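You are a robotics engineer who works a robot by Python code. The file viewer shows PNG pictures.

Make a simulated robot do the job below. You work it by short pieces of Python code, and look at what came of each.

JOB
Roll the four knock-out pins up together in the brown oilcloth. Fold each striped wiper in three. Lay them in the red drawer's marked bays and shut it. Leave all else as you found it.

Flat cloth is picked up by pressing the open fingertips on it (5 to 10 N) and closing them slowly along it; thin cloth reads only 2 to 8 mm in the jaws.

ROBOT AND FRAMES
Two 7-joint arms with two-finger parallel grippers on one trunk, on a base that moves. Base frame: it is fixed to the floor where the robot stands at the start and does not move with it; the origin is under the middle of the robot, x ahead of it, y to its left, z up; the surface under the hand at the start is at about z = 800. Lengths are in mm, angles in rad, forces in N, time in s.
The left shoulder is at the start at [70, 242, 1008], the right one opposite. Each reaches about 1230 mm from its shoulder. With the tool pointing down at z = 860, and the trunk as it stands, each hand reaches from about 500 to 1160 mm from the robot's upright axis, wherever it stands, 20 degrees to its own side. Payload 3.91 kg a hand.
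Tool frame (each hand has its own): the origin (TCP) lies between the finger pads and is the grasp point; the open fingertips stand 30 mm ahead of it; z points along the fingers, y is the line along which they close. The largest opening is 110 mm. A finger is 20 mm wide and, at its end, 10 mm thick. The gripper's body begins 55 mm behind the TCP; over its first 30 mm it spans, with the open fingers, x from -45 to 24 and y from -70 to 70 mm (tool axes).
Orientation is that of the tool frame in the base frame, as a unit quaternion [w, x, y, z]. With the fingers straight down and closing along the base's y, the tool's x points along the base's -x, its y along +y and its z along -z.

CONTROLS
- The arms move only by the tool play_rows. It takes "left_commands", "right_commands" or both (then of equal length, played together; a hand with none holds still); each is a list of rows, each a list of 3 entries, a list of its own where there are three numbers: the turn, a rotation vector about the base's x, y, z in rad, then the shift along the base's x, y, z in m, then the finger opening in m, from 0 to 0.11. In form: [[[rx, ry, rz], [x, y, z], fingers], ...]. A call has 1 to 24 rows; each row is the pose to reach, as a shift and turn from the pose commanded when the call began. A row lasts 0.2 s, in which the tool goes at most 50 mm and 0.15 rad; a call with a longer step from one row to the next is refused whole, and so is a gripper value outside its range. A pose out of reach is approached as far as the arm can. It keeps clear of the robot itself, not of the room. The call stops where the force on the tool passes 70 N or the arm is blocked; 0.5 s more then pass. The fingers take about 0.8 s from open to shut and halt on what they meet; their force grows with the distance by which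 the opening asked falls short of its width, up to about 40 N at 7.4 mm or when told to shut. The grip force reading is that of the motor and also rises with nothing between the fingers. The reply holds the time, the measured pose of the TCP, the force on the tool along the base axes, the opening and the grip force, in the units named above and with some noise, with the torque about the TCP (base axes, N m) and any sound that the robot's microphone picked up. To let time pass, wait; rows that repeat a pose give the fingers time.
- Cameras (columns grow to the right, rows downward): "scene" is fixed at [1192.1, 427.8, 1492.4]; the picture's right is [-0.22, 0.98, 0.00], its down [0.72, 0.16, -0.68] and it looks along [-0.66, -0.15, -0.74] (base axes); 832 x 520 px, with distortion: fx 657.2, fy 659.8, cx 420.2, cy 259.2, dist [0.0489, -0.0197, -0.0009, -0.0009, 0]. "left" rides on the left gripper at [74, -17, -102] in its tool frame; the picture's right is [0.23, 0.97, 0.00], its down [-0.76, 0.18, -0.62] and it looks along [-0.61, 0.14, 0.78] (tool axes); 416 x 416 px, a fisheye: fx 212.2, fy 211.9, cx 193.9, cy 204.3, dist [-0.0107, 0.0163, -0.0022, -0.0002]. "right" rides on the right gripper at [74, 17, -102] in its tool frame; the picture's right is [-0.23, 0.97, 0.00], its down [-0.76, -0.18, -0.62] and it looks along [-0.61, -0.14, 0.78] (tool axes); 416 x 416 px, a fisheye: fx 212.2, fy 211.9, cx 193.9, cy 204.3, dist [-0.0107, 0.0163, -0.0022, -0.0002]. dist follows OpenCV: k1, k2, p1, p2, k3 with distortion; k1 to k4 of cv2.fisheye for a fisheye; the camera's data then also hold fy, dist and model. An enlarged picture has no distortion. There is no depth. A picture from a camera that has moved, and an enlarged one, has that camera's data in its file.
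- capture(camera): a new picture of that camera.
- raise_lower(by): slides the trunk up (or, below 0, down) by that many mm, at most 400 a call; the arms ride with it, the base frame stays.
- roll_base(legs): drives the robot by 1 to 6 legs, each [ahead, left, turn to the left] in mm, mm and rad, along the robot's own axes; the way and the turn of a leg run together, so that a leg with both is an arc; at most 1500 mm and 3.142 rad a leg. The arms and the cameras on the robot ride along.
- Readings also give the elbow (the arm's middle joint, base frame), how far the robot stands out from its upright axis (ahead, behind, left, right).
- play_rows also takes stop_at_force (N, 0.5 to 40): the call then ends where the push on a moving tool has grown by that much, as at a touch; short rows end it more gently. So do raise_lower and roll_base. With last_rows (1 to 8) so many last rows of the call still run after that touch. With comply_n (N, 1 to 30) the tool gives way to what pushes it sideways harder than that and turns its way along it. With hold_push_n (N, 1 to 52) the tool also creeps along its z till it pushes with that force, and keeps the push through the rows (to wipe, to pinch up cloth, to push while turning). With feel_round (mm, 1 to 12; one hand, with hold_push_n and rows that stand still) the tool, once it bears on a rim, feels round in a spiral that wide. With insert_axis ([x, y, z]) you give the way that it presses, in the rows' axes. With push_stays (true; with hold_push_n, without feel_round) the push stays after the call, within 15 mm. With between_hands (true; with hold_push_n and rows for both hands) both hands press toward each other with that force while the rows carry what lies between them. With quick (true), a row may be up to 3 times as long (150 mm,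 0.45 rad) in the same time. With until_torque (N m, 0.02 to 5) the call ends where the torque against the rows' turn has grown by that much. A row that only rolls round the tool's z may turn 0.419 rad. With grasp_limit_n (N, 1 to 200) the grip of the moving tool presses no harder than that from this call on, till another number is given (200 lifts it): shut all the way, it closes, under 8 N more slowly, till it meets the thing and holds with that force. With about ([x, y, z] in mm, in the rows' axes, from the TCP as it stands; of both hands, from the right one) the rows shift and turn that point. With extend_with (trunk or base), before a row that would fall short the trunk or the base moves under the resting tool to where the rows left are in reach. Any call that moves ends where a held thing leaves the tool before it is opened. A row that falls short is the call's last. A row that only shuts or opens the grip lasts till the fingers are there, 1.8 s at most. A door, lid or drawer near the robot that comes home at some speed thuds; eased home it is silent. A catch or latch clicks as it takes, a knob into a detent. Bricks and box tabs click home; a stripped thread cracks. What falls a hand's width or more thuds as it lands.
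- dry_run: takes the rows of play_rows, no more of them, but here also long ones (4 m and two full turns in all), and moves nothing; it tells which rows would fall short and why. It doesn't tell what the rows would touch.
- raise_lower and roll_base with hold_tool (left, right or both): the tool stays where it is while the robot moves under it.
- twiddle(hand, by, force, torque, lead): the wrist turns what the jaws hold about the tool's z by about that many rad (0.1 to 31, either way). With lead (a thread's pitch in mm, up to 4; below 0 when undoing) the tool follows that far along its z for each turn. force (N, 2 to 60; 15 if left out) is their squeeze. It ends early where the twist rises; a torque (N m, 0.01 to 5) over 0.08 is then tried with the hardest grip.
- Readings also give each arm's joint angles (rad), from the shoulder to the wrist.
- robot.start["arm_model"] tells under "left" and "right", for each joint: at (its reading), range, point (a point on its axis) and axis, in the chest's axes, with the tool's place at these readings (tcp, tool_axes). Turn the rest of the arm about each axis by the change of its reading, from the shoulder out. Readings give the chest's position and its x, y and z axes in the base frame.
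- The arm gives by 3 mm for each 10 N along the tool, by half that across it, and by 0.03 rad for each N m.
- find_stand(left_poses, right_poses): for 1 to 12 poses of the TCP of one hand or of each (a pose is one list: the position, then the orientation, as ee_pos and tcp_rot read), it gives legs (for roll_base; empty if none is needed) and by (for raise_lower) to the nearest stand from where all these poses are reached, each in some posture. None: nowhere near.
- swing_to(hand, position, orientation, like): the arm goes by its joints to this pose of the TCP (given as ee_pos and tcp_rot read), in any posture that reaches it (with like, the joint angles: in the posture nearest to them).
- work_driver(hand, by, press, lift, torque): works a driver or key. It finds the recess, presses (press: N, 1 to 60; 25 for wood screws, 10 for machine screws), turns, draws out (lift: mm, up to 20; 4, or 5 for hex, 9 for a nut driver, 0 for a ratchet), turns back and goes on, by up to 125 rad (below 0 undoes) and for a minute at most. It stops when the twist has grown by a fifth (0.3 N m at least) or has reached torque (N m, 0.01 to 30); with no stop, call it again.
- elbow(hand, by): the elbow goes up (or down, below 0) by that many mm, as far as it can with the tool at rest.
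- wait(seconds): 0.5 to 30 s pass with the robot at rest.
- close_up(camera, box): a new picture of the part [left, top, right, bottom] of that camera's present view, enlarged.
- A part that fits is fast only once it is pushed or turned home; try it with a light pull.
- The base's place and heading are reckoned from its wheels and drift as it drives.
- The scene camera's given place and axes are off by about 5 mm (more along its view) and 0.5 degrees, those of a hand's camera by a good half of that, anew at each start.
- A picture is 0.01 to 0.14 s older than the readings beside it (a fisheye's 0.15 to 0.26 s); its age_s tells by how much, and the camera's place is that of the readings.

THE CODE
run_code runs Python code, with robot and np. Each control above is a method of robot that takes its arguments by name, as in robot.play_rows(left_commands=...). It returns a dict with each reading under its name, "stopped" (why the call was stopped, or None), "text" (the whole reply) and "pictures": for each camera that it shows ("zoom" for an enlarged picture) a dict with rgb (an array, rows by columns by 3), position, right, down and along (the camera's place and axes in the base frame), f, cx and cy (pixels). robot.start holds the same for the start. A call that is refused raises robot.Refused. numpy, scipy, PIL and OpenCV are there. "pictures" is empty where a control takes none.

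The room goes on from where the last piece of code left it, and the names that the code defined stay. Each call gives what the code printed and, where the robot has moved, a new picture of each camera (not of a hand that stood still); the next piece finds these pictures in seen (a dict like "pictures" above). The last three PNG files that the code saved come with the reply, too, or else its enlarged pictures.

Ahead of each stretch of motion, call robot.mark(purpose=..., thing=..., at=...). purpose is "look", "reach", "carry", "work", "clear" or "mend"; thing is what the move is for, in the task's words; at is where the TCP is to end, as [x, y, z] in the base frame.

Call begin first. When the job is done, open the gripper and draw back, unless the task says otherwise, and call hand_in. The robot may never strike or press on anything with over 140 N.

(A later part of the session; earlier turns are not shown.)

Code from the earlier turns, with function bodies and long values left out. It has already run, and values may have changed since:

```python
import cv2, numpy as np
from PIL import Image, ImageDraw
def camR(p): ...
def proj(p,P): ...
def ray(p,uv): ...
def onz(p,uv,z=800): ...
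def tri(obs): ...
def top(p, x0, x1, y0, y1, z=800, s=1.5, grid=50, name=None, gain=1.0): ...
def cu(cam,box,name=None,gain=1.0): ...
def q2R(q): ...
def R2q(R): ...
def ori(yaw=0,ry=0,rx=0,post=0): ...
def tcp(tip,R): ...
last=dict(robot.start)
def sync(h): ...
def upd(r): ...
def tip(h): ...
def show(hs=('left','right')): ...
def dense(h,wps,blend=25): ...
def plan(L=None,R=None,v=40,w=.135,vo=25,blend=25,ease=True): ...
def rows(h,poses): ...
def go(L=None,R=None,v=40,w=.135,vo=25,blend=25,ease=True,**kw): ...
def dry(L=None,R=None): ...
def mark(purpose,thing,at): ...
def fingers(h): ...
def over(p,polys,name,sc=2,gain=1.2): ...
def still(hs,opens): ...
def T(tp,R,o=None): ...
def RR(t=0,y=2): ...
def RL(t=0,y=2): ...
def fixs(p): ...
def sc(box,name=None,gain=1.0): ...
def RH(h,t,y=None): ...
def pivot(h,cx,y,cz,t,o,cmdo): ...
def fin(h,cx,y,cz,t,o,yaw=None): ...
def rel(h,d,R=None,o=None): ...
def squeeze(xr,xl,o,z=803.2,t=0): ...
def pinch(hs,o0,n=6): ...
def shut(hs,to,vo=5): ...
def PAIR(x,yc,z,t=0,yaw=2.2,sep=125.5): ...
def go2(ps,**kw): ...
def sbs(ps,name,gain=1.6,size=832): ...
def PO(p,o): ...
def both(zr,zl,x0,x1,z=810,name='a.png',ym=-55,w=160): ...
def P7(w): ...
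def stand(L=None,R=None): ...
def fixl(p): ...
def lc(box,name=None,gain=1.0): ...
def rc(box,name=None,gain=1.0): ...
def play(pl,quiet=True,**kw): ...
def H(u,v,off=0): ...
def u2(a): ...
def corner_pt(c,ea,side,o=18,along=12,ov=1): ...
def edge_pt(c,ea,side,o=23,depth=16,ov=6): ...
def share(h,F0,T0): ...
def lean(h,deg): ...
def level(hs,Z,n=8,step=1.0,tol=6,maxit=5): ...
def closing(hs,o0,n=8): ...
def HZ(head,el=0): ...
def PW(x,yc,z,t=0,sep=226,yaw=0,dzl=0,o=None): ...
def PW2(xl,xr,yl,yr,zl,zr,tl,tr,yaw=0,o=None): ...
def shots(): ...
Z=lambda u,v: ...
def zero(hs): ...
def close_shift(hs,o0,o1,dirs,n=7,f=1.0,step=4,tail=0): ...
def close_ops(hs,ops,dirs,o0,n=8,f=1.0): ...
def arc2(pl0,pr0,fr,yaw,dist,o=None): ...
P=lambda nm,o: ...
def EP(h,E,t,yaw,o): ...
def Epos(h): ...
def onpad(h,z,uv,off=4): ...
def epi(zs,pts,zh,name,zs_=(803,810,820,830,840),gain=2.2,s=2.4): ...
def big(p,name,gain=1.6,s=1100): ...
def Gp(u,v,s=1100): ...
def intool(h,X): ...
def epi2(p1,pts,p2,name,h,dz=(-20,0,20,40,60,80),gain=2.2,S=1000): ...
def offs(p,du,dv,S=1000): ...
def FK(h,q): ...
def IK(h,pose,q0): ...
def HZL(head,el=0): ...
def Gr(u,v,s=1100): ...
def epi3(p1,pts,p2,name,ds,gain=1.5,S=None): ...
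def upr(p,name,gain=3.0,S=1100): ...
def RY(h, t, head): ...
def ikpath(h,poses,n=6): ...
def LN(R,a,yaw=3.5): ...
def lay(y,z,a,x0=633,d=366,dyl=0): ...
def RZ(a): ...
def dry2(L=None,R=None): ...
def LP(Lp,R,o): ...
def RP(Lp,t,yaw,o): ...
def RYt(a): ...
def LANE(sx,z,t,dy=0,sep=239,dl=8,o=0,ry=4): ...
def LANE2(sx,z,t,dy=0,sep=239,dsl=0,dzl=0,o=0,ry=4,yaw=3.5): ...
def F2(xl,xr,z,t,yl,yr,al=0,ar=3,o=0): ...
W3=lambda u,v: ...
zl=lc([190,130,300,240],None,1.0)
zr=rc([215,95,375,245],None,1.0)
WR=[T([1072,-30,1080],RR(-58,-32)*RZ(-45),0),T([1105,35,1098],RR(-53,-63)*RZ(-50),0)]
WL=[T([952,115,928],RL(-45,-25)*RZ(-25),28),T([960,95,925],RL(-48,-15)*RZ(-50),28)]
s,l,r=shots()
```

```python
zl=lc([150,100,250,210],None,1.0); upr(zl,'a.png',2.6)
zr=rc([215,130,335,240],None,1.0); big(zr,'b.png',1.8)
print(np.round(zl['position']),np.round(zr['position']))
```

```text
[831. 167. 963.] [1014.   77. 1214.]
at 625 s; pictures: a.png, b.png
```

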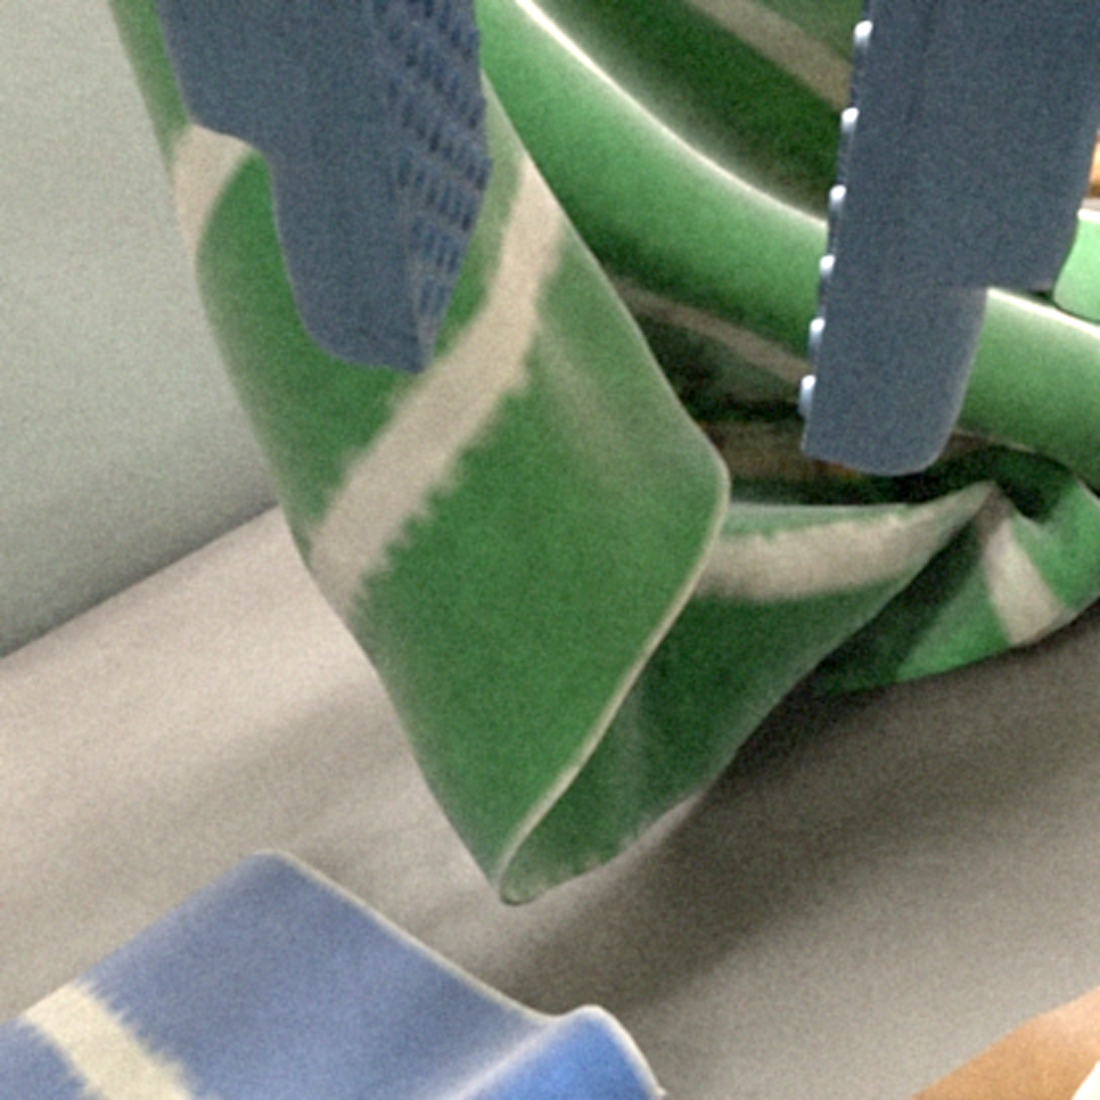

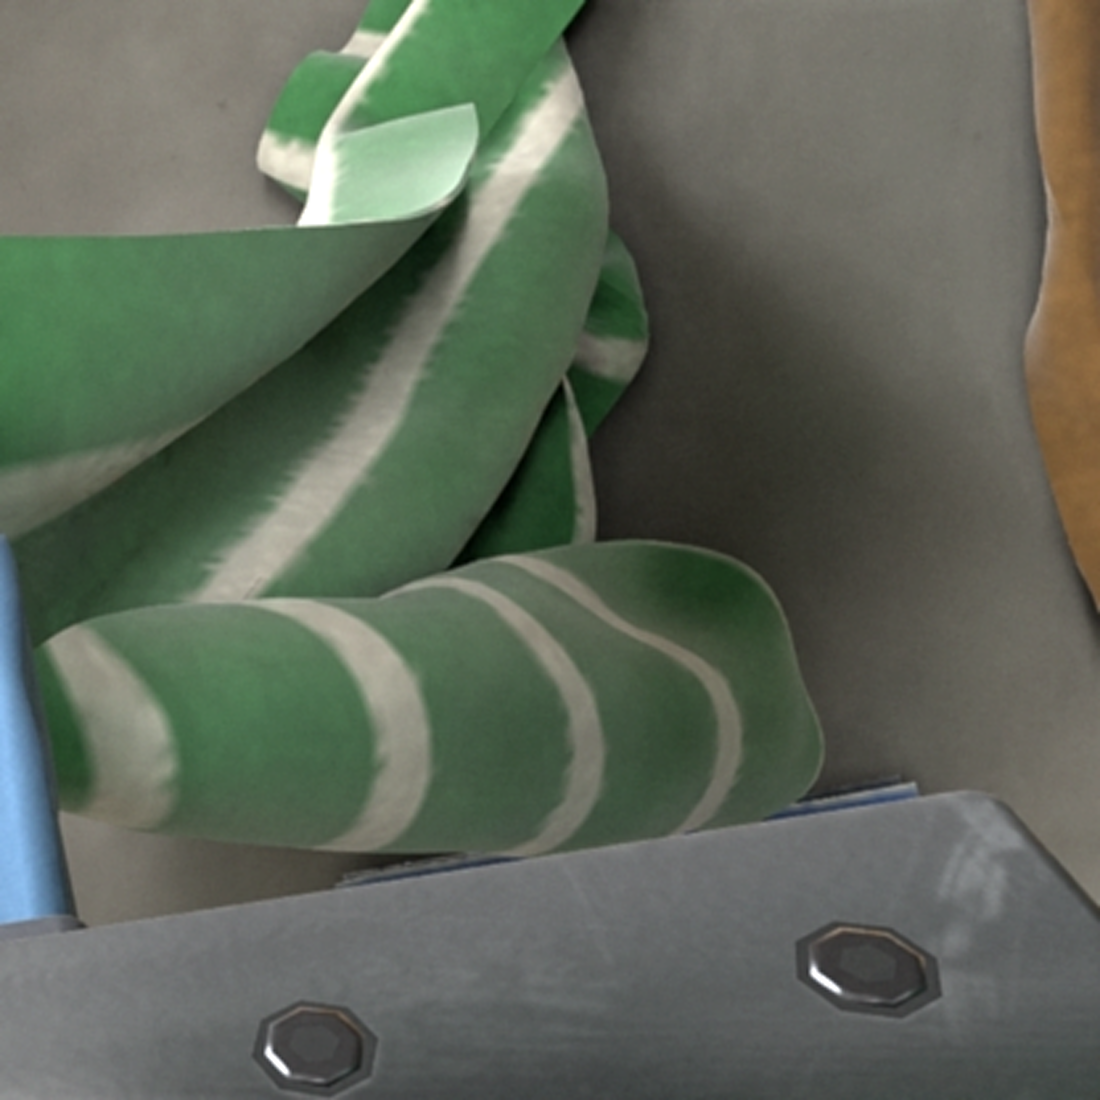

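```python
def HR(head,el,roll=-90): return RR(-90-el,head)*RZ(roll)
WR=[T([1085,10,1170],HR(-35,-15,-68),0),T([1070,30,1260],HR(-10,8,-85),0),T([1030,120,1335],HR(8,24),0),T([960,250,1350],HR(15,26),0)]
WL=[T([910,160,960],RL(-52,-18)*RZ(-60),28),T([860,230,1010],RL(-60,-22)*RZ(-75),28),T([820,290,1060],HZL(-25,-20),28),T([800,320,1085],HZL(-25,-15),28)]
ikpath('right',WR); ikpath('left',WL); print(dry2(WL,WR))
```

```text
[ 1.74  0.54 -1.94  1.73  0.41 -1.67 -0.85] elbow [ 684. -290. 1371.] err 0.0
[ 1.92  0.62 -2.17  1.91 -0.07 -1.43 -1.  ] elbow [ 644. -333. 1441.] err 0.0
[ 1.98  0.58 -2.2   1.96 -0.42 -1.38 -0.93] elbow [ 645. -316. 1468.] err 0.0
[ 1.96  0.43 -2.12  2.02 -0.4  -1.48 -0.97] elbow [ 680. -239. 1479.] err 0.0
[ 0.9   0.52 -1.23  2.    0.27 -1.27  0.52] elbow [ 592.  683. 1016.] err 0.0
[ 0.78  0.69 -1.1   2.21  0.2  -1.18  0.72] elbow [ 523.  763. 1010.] err 0.0
[ 0.63  0.84 -0.94  2.36  0.13 -1.02  0.95] elbow [ 446.  825. 1012.] err 0.0
[ 0.57  0.92 -0.88  2.42  0.06 -0.94  1.01] elbow [ 412.  856. 1027.] err 0.0
every row is in reach
at 625 s; pictures: scene
```

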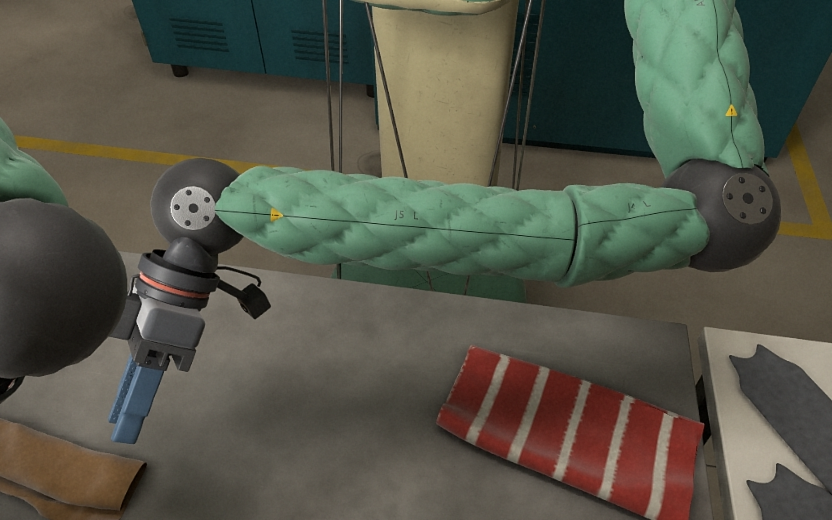

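```python
WR=[T([1095,10,1160],HR(-38,-14,-68),0),T([1075,10,1215],HR(-20,8,-85),0),T([1050,30,1245],HR(-10,26,-92),0)]
WL=[T([945,110,940],RL(-54,-17)*RZ(-62),28),T([930,120,965],RL(-62,-20)*RZ(-78),28),T([915,125,990],HZL(-22,-18),28)]
print(dry2(WL,WR))
mark('work','green striped wiper: hang it so its short edge comes free',WR[-1][0])
go(L=WL,R=WR,v=20,w=.11)
upd(robot.wait(seconds=1.5)); show(); print(last['left_elbow'])
s,l,r=shots(); sbs([l,r],'b.png',1.8); upr(l,'a.png',1.8)
```

```text
every row is in reach
left tcp [889.2 135.1 999.1] tip [915.7 124.5 989.8] F [0.5, 0.4, 0.2] open 28.5 gf 0.0 q [ 0.68  0.44 -1.06  2.02 -0.13 -1.05  0.96] err [ 0.7 -0.6 -0.2]
right tcp [1022.7   33.9 1231.5] tip [1049.4   29.3 1244.5] F [1.6, 0.0, 1.6] open 1.9 gf 40.2 q [ 1.8   0.63 -2.16  1.89 -0.46 -1.62 -1.08] err [-0.7 -0.8 -0.3]
[527.0, 648.0, 927.0]
at 631 s; pictures: scene, right, left, b.png, a.png
```

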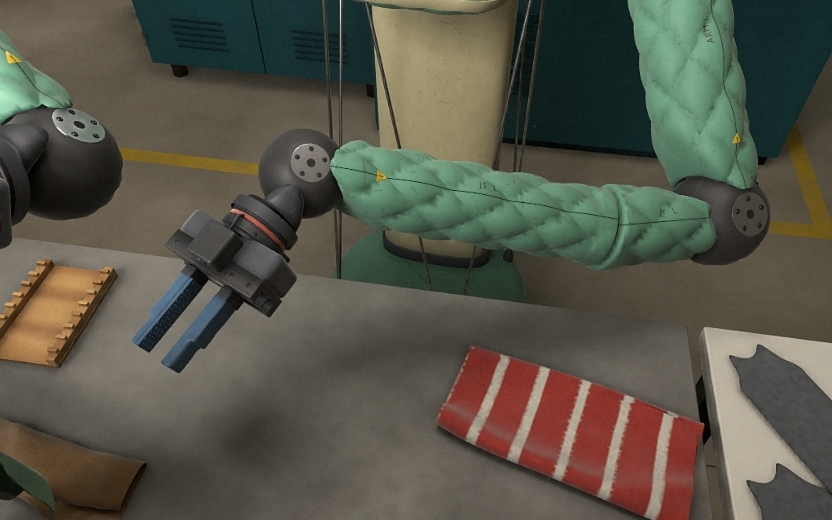

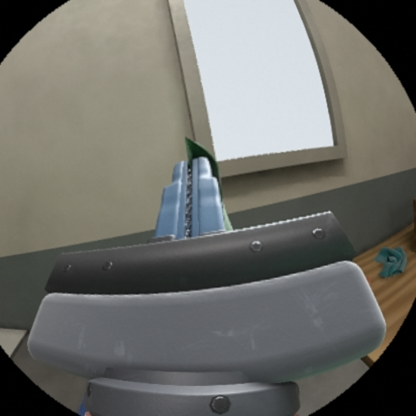

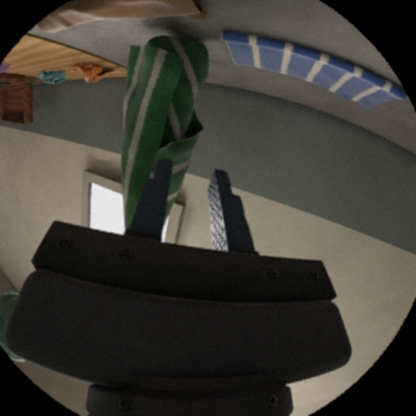

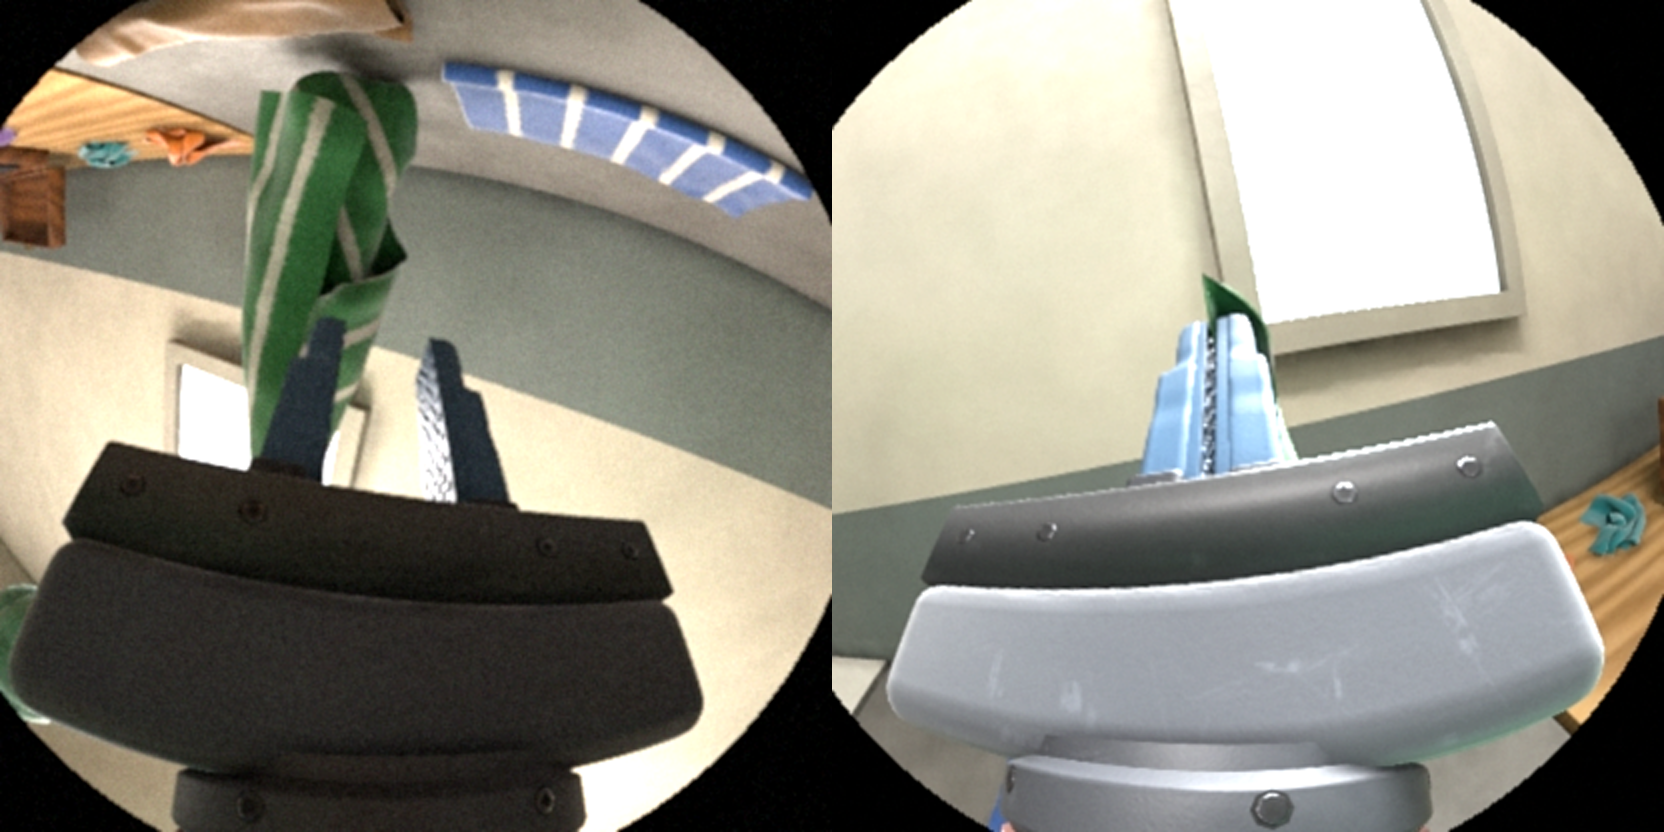

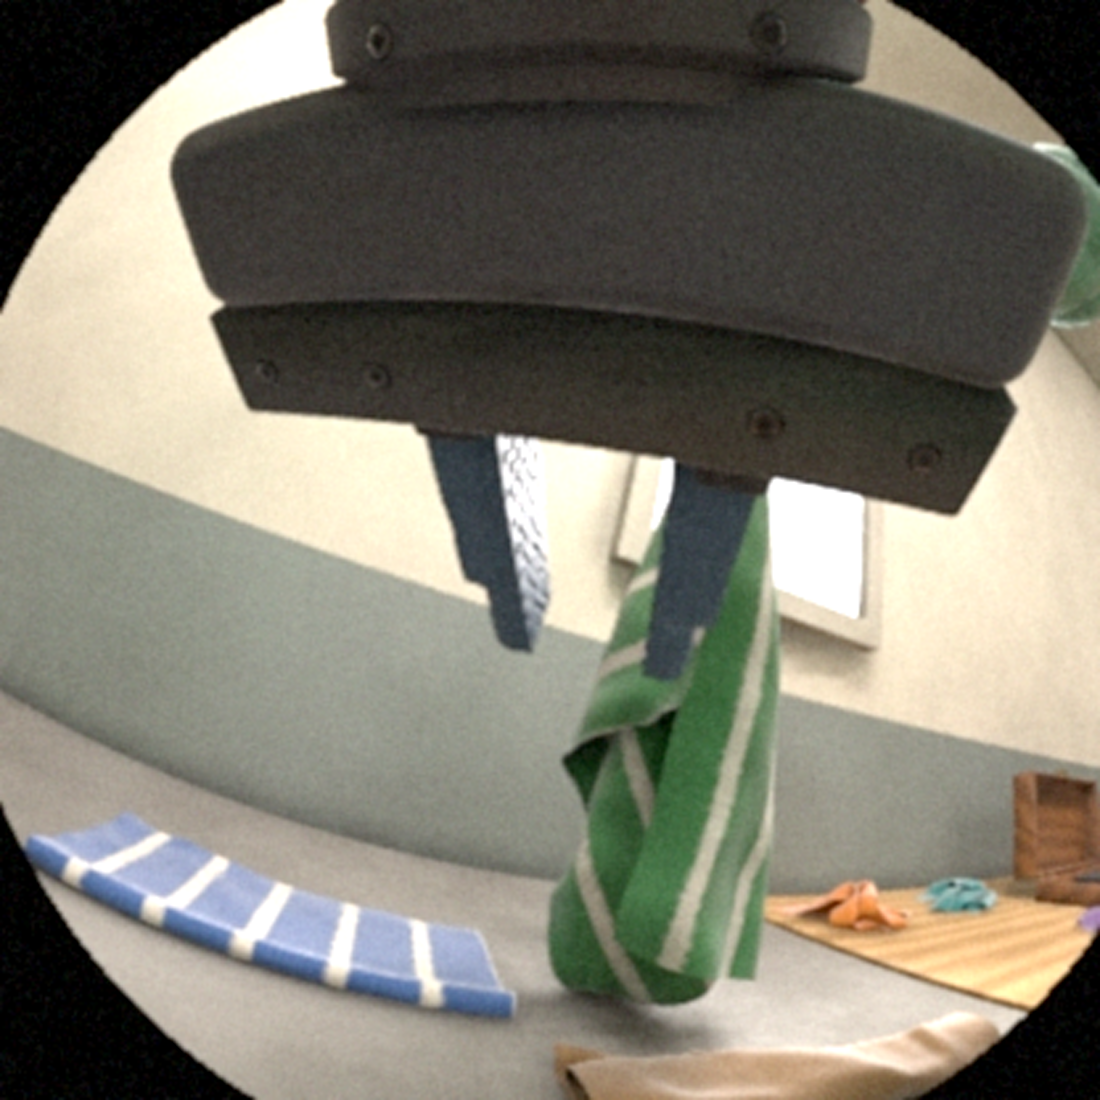

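```python
zl=lc([105,20,225,190],None,1.0); upr(zl,'a.png',2.8)
zl2=lc([140,100,215,175],None,1.0); upr(zl2,'b.png',3.2)
print(np.round(zl['position']))
```

```text
[771. 166. 959.]
at 633 s; pictures: a.png, b.png
```

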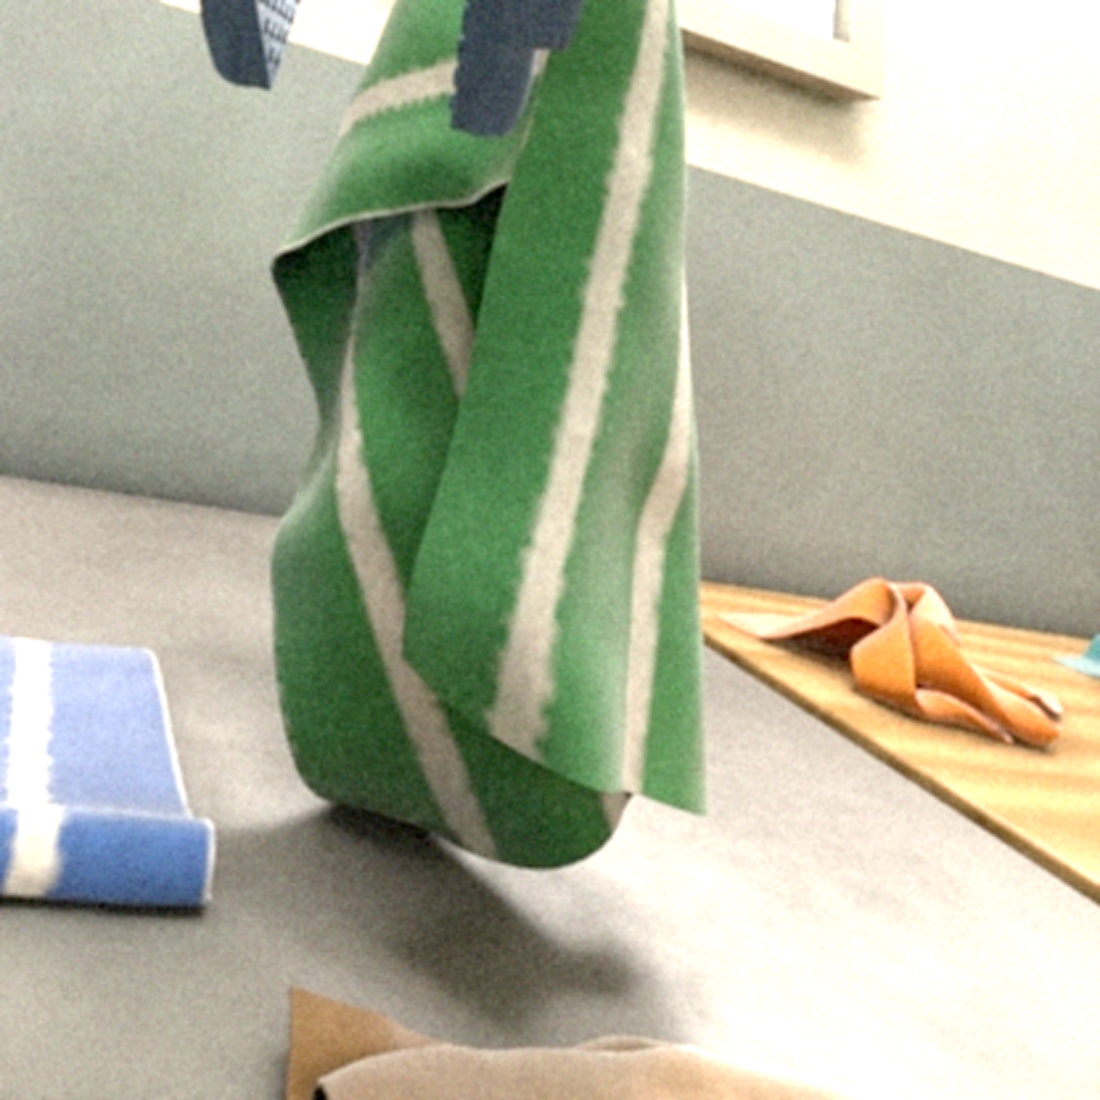

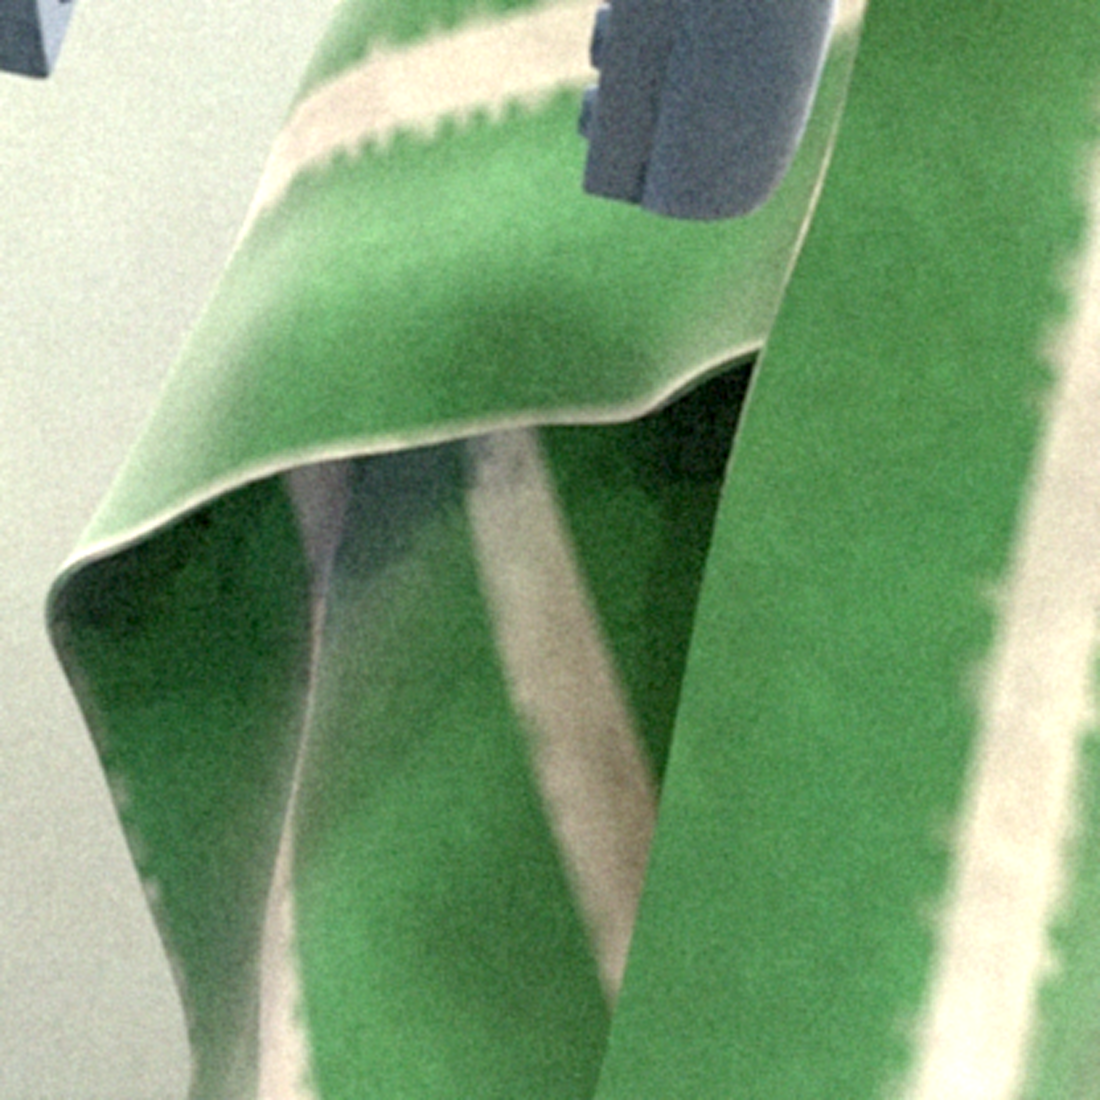

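```python
o=np.array(zl['position']); A=tip('right')
for nm,uv in (('B',(403,655)),('stripe end',(515,742)),('stripe2',(632,793)),('G2',(512,180))):
    d=ray(zl,Gr(*uv))[0]
    print(nm,[ (np.round(o+d*t).tolist(),round(np.linalg.norm(o+d*t-A))) for t in (260,290,320,350)])
zB0=zl; A0=tip('right')
s,l,r=shots(); zs=sc([0,400,140,520],'a.png',1.8)
```

```text
B [([997.0, 64.0, 880.0], 369), ([1023.0, 52.0, 871.0], 375), ([1049.0, 41.0, 862.0], 383), ([1076.0, 29.0, 853.0], 392)]
stripe end [([983.0, 42.0, 873.0], 378), ([1007.0, 27.0, 863.0], 384), ([1032.0, 13.0, 853.0], 392), ([1056.0, -1.0, 843.0], 403)]
stripe2 [([969.0, 22.0, 872.0], 381), ([992.0, 5.0, 862.0], 388), ([1015.0, -12.0, 852.0], 396), ([1038.0, -28.0, 842.0], 407)]
G2 [([1004.0, 53.0, 990.0], 260), ([1030.0, 40.0, 993.0], 252), ([1057.0, 27.0, 997.0], 248), ([1084.0, 14.0, 1000.0], 247)]
at 633 s; pictures: a.png
```

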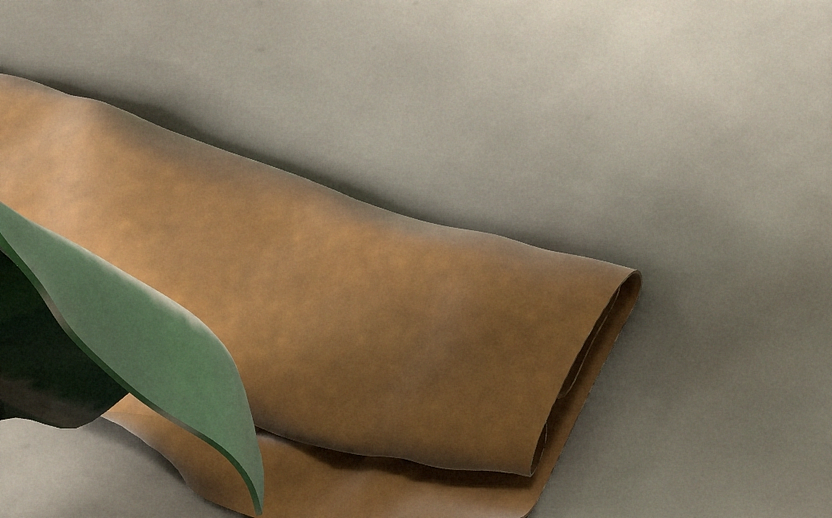

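```python
Rr=HR(-10,20,-92)
WR=[T([1040,45,1350],Rr,0),T([940,190,1362],Rr,0)]
WL=[T([860,250,1020],HZL(-48,-24),28),T([900,325,1030],HZL(-72,-28),28)]
ikpath('left',WL); print(dry2(WL,WR))
mark('reach','green striped wiper: bottom corner of the plain edge',WL[-1][0])
go(L=WL,R=WR,v=24,w=.11,blend=40)
upd(robot.wait(seconds=1.8)); show(); print(last['left_elbow'])
s,l,r=shots(); upr(l,'a.png',1.8)
Image.fromarray(cv2.resize(s['rgb'],None,fx=1.8,fy=1.8,interpolation=cv2.INTER_CUBIC)).save('b.png')
```

```text
[ 0.91  0.9  -1.22  2.15  0.58 -0.57  0.63] elbow [ 496.  844. 1097.] err 0.0
[ 1.1   0.99 -1.31  1.9   1.93 -0.57 -0.74] elbow [ 497.  873. 1168.] err 0.0
every row is in reach
left tcp [ 892.2  350.1 1043.9] tip [ 900.5  324.9 1029.9] F [1.2, 0.4, 0.0] open 28.5 gf 0.1 q [ 1.29  1.   -1.53  1.93  2.03 -0.46 -0.78] err [ 0.4 -0.1 -0.2]
right tcp [ 911.8  195.8 1351.2] tip [ 939.6  191.1 1361.4] F [1.3, 0.0, 1.5] open 1.9 gf 40.5 q [ 1.92  0.45 -1.98  2.09 -0.12 -1.82 -1.3 ] err [-0.4  0.9 -0.5]
[505.0, 882.0, 1217.0]
at 639 s; pictures: scene, right, left, a.png, b.png
```

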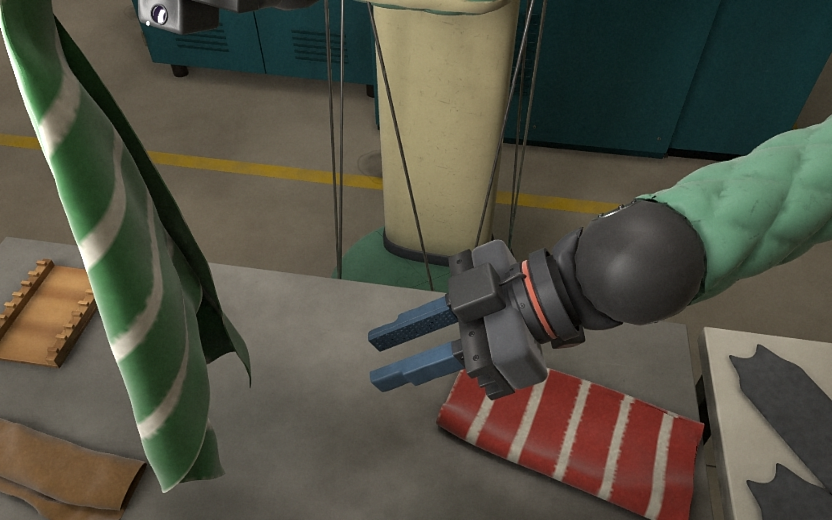

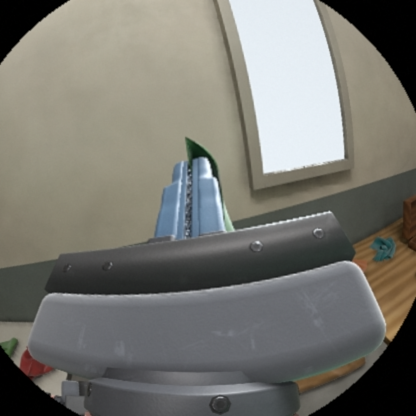

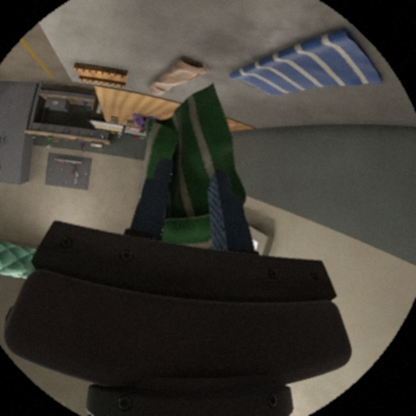

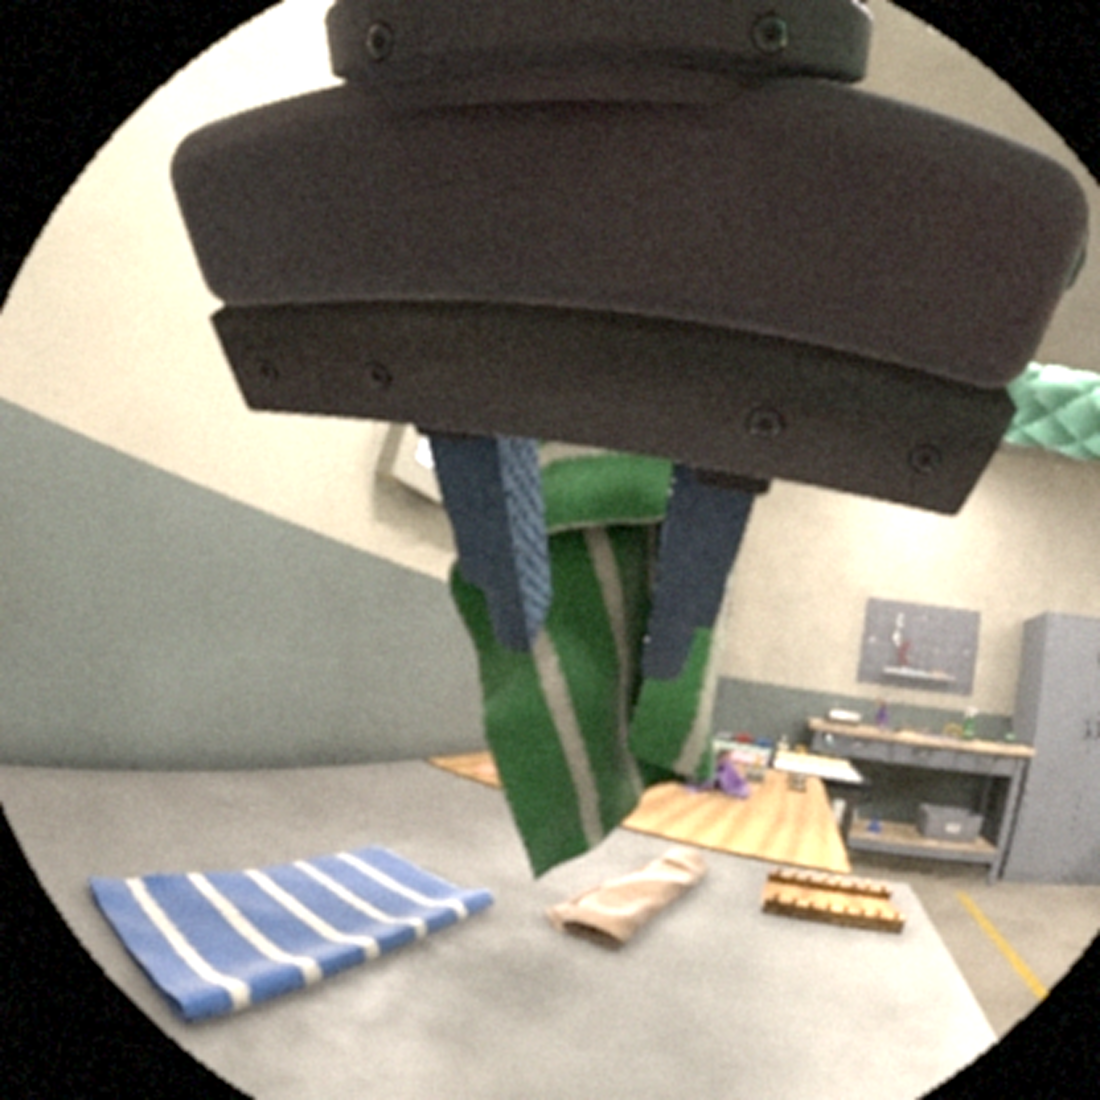

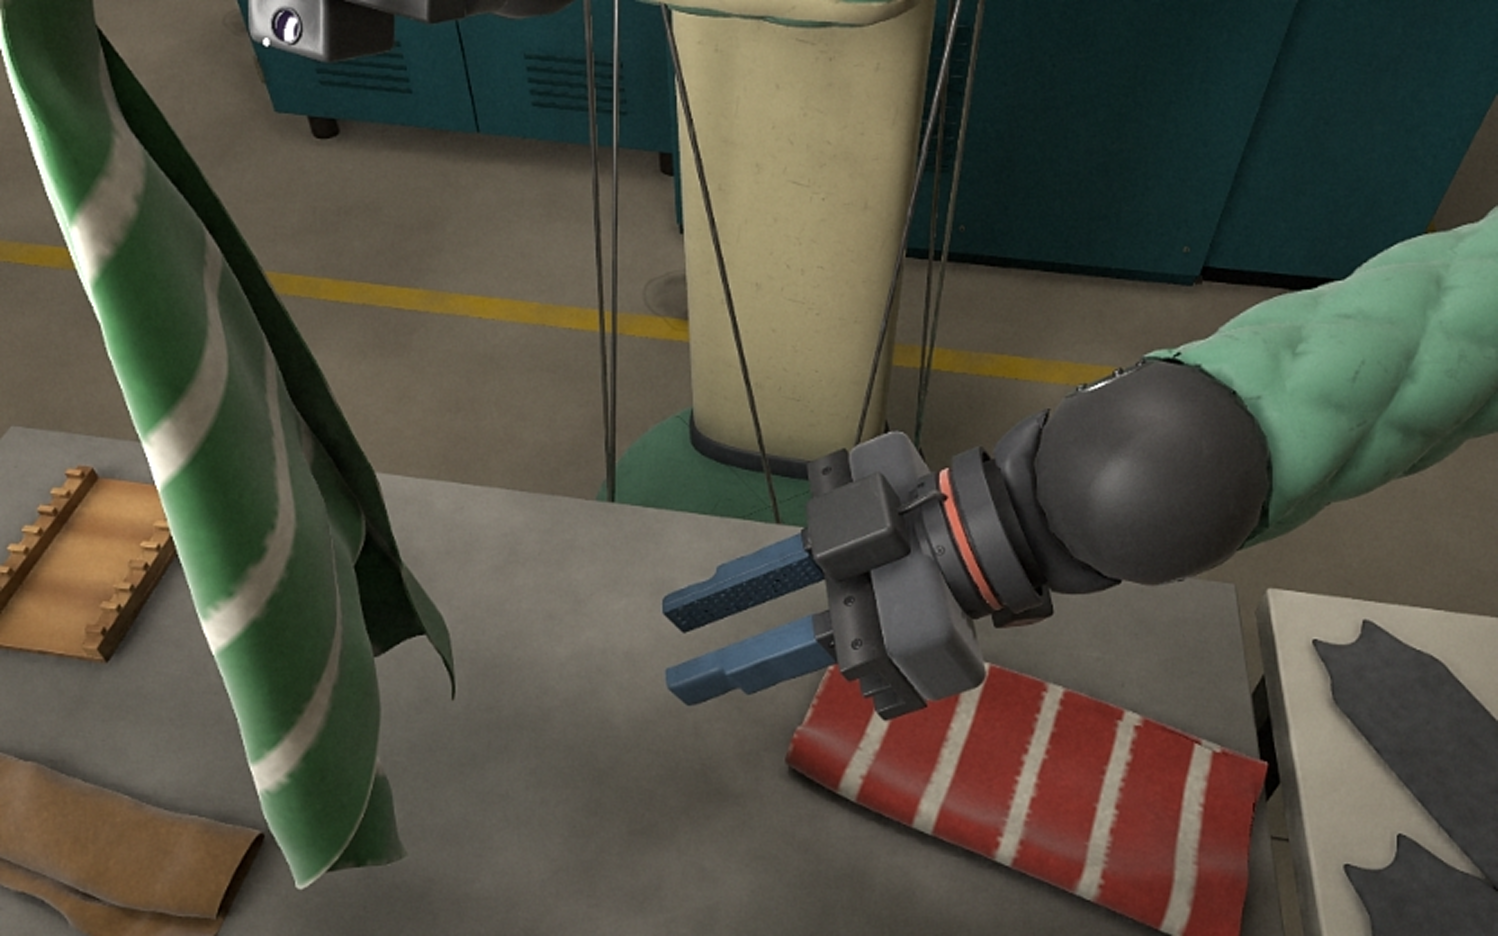

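```python
zl=lc([135,100,205,180],None,1.0); upr(zl,'a.png',3.0)
zs=sc([160,240,300,410],'b.png',2.2)
```

```text
at 642 s; pictures: a.png, b.png
```

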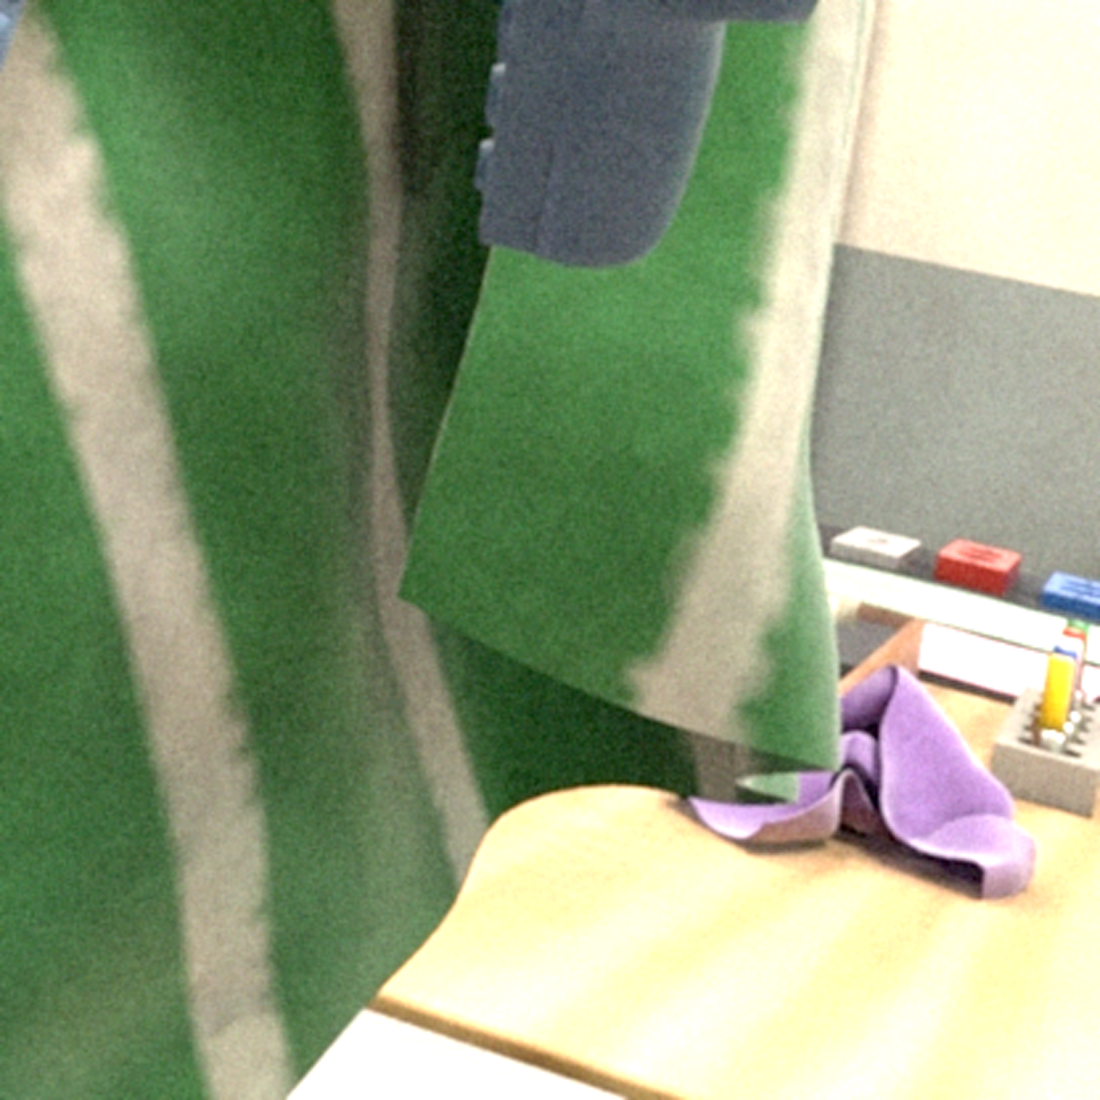

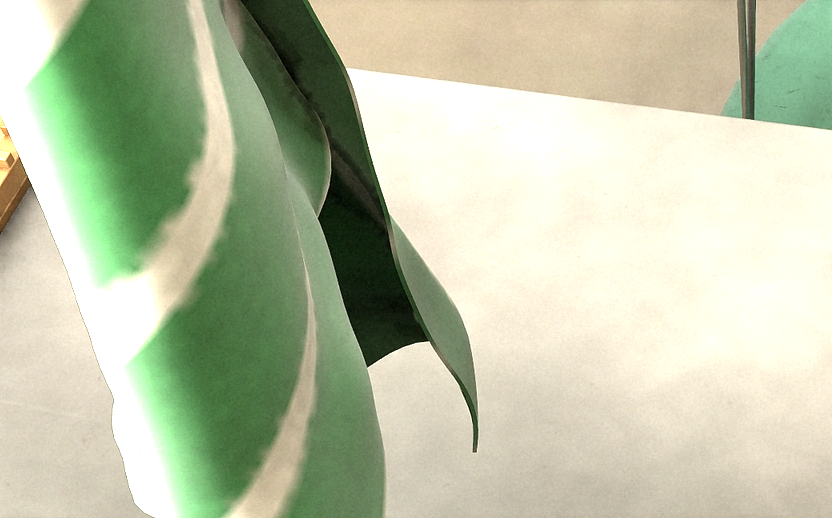

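```python
Bc=tri([(zs,(474,452)),(zl,Gr(399,596))]); P('B',Bc)
S1=tri([(zs,(437,355)),(zl,Gr(680,725))]); P('stripe',S1)
dz=tip('right')-A0; zb=dict(zB0); zb['position']=np.array(zB0['position'])+dz
P('B two left views',tri([(zb,Gr(403,655)),(zl,Gr(399,596))])); P('stripe',tri([(zb,Gr(515,742)),(zl,Gr(680,725))]))
epi3(zl,[Gr(399,596),Gr(440,430),Gr(488,255),Gr(680,725),Gr(835,770)],zs,'a.png',np.arange(200,320,10),gain=1.8,S=1.6)
```

```text
B [924.4 215.3 985.4] [1.4, 1.4]
stripe [896.8 191.2 979.5] [2.7, 2.7]
B two left views [925.2 208.9 984.7] [0.5, 0.5]
stripe [900.1 187.5 977.8] [0.7, 0.7]
0 [902. 277. 996.] [937. 174. 980.]
1 [ 902.  275. 1008.] [937. 171. 999.]
2 [ 901.  274. 1022.] [ 936.  170. 1020.]
3 [881. 271. 992.] [905. 165. 973.]
4 [870. 269. 991.] [888. 162. 973.]
at 642 s; pictures: a.png
```

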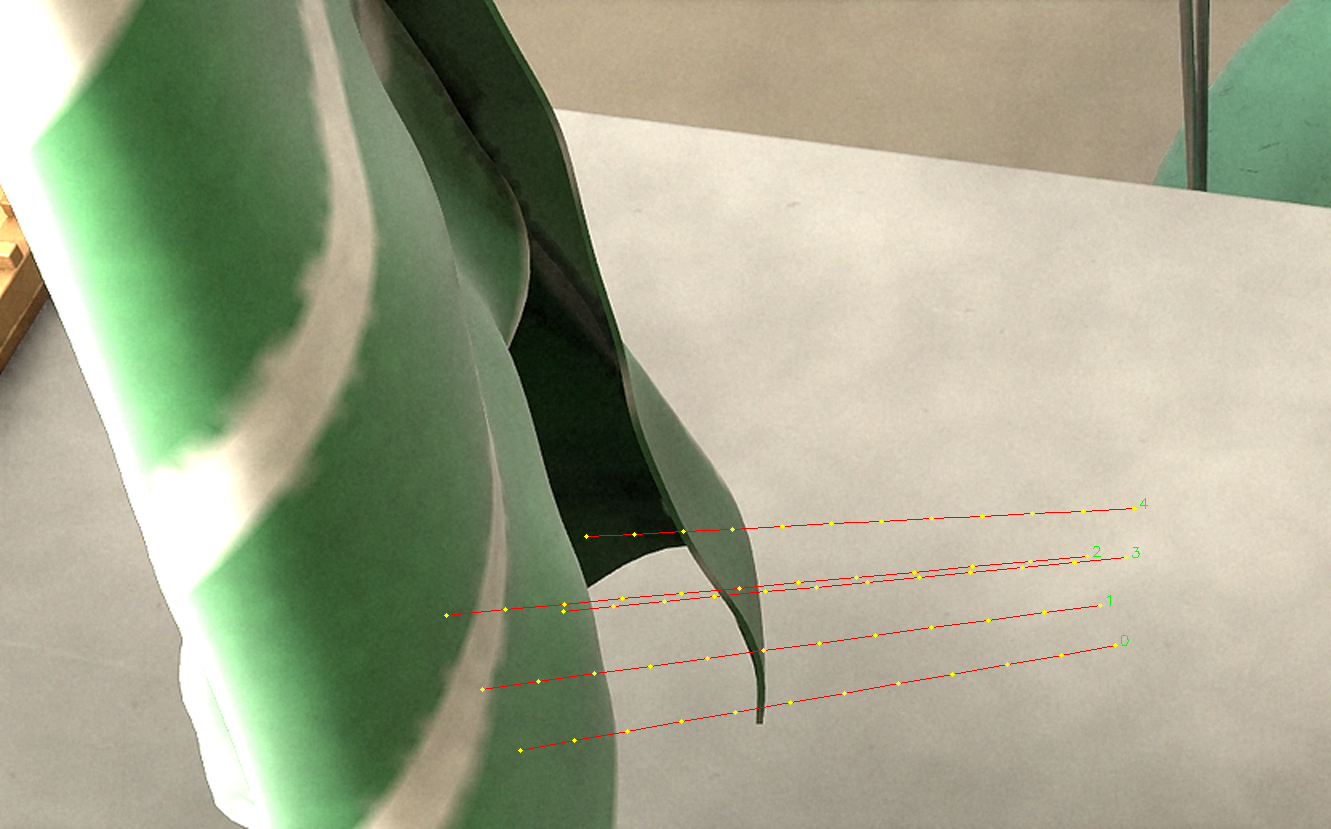

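```python
print(onz(s,[(210,400),(208,360),(200,300)],1040).round(), onz(s,[(210,400),(208,360),(200,300)],1080).round())
Rg=HZL(-106,-23); a_=Rg.apply([0,0,1]); G=np.array([915,203.5,994.])
WL=[T(G-62*a_+[-4,0,0],HZL(-100,-25),28),T(G-30*a_+[2,0,0],Rg,28),T(G,Rg,28)]
ikpath('left',WL)
mark('reach','green striped wiper: bottom corner of the plain edge',WL[-1][0])
go(L=WL,v=[24,16,10],w=.13,blend=10)
upd(robot.wait(seconds=.5)); show(['left'])
zl=lc([140,110,260,240],None,1.0); upr(zl,'a.png',3.0)
zs=sc([170,280,340,430],'b.png',1.8)
```

```text
[[ 971.  213. 1040.]
 [ 937.  196. 1040.]
 [ 881.  163. 1040.]] [[ 990.  232. 1080.]
 [ 960.  217. 1080.]
 [ 909.  186. 1080.]]
[ 1.17  0.75 -1.34  1.58  2.36 -0.98 -1.33] elbow [ 590.  788. 1149.] err 0.0
[ 1.15  0.68 -1.33  1.51  2.39 -1.07 -1.41] elbow [ 609.  757. 1132.] err 0.0
[ 1.14  0.65 -1.35  1.53  2.37 -1.03 -1.4 ] elbow [ 614.  746. 1124.] err 0.0
left tcp [ 922.9  229.9 1005.5] tip [915.4 203.3 993.9] F [1.3, -0.5, 0.6] open 28.5 gf 0.0 q [ 1.14  0.66 -1.34  1.56  2.36 -1.01 -1.38] err [ 0.3 -0.1 -0.2]
at 645 s; pictures: scene, left, a.png, b.png
```

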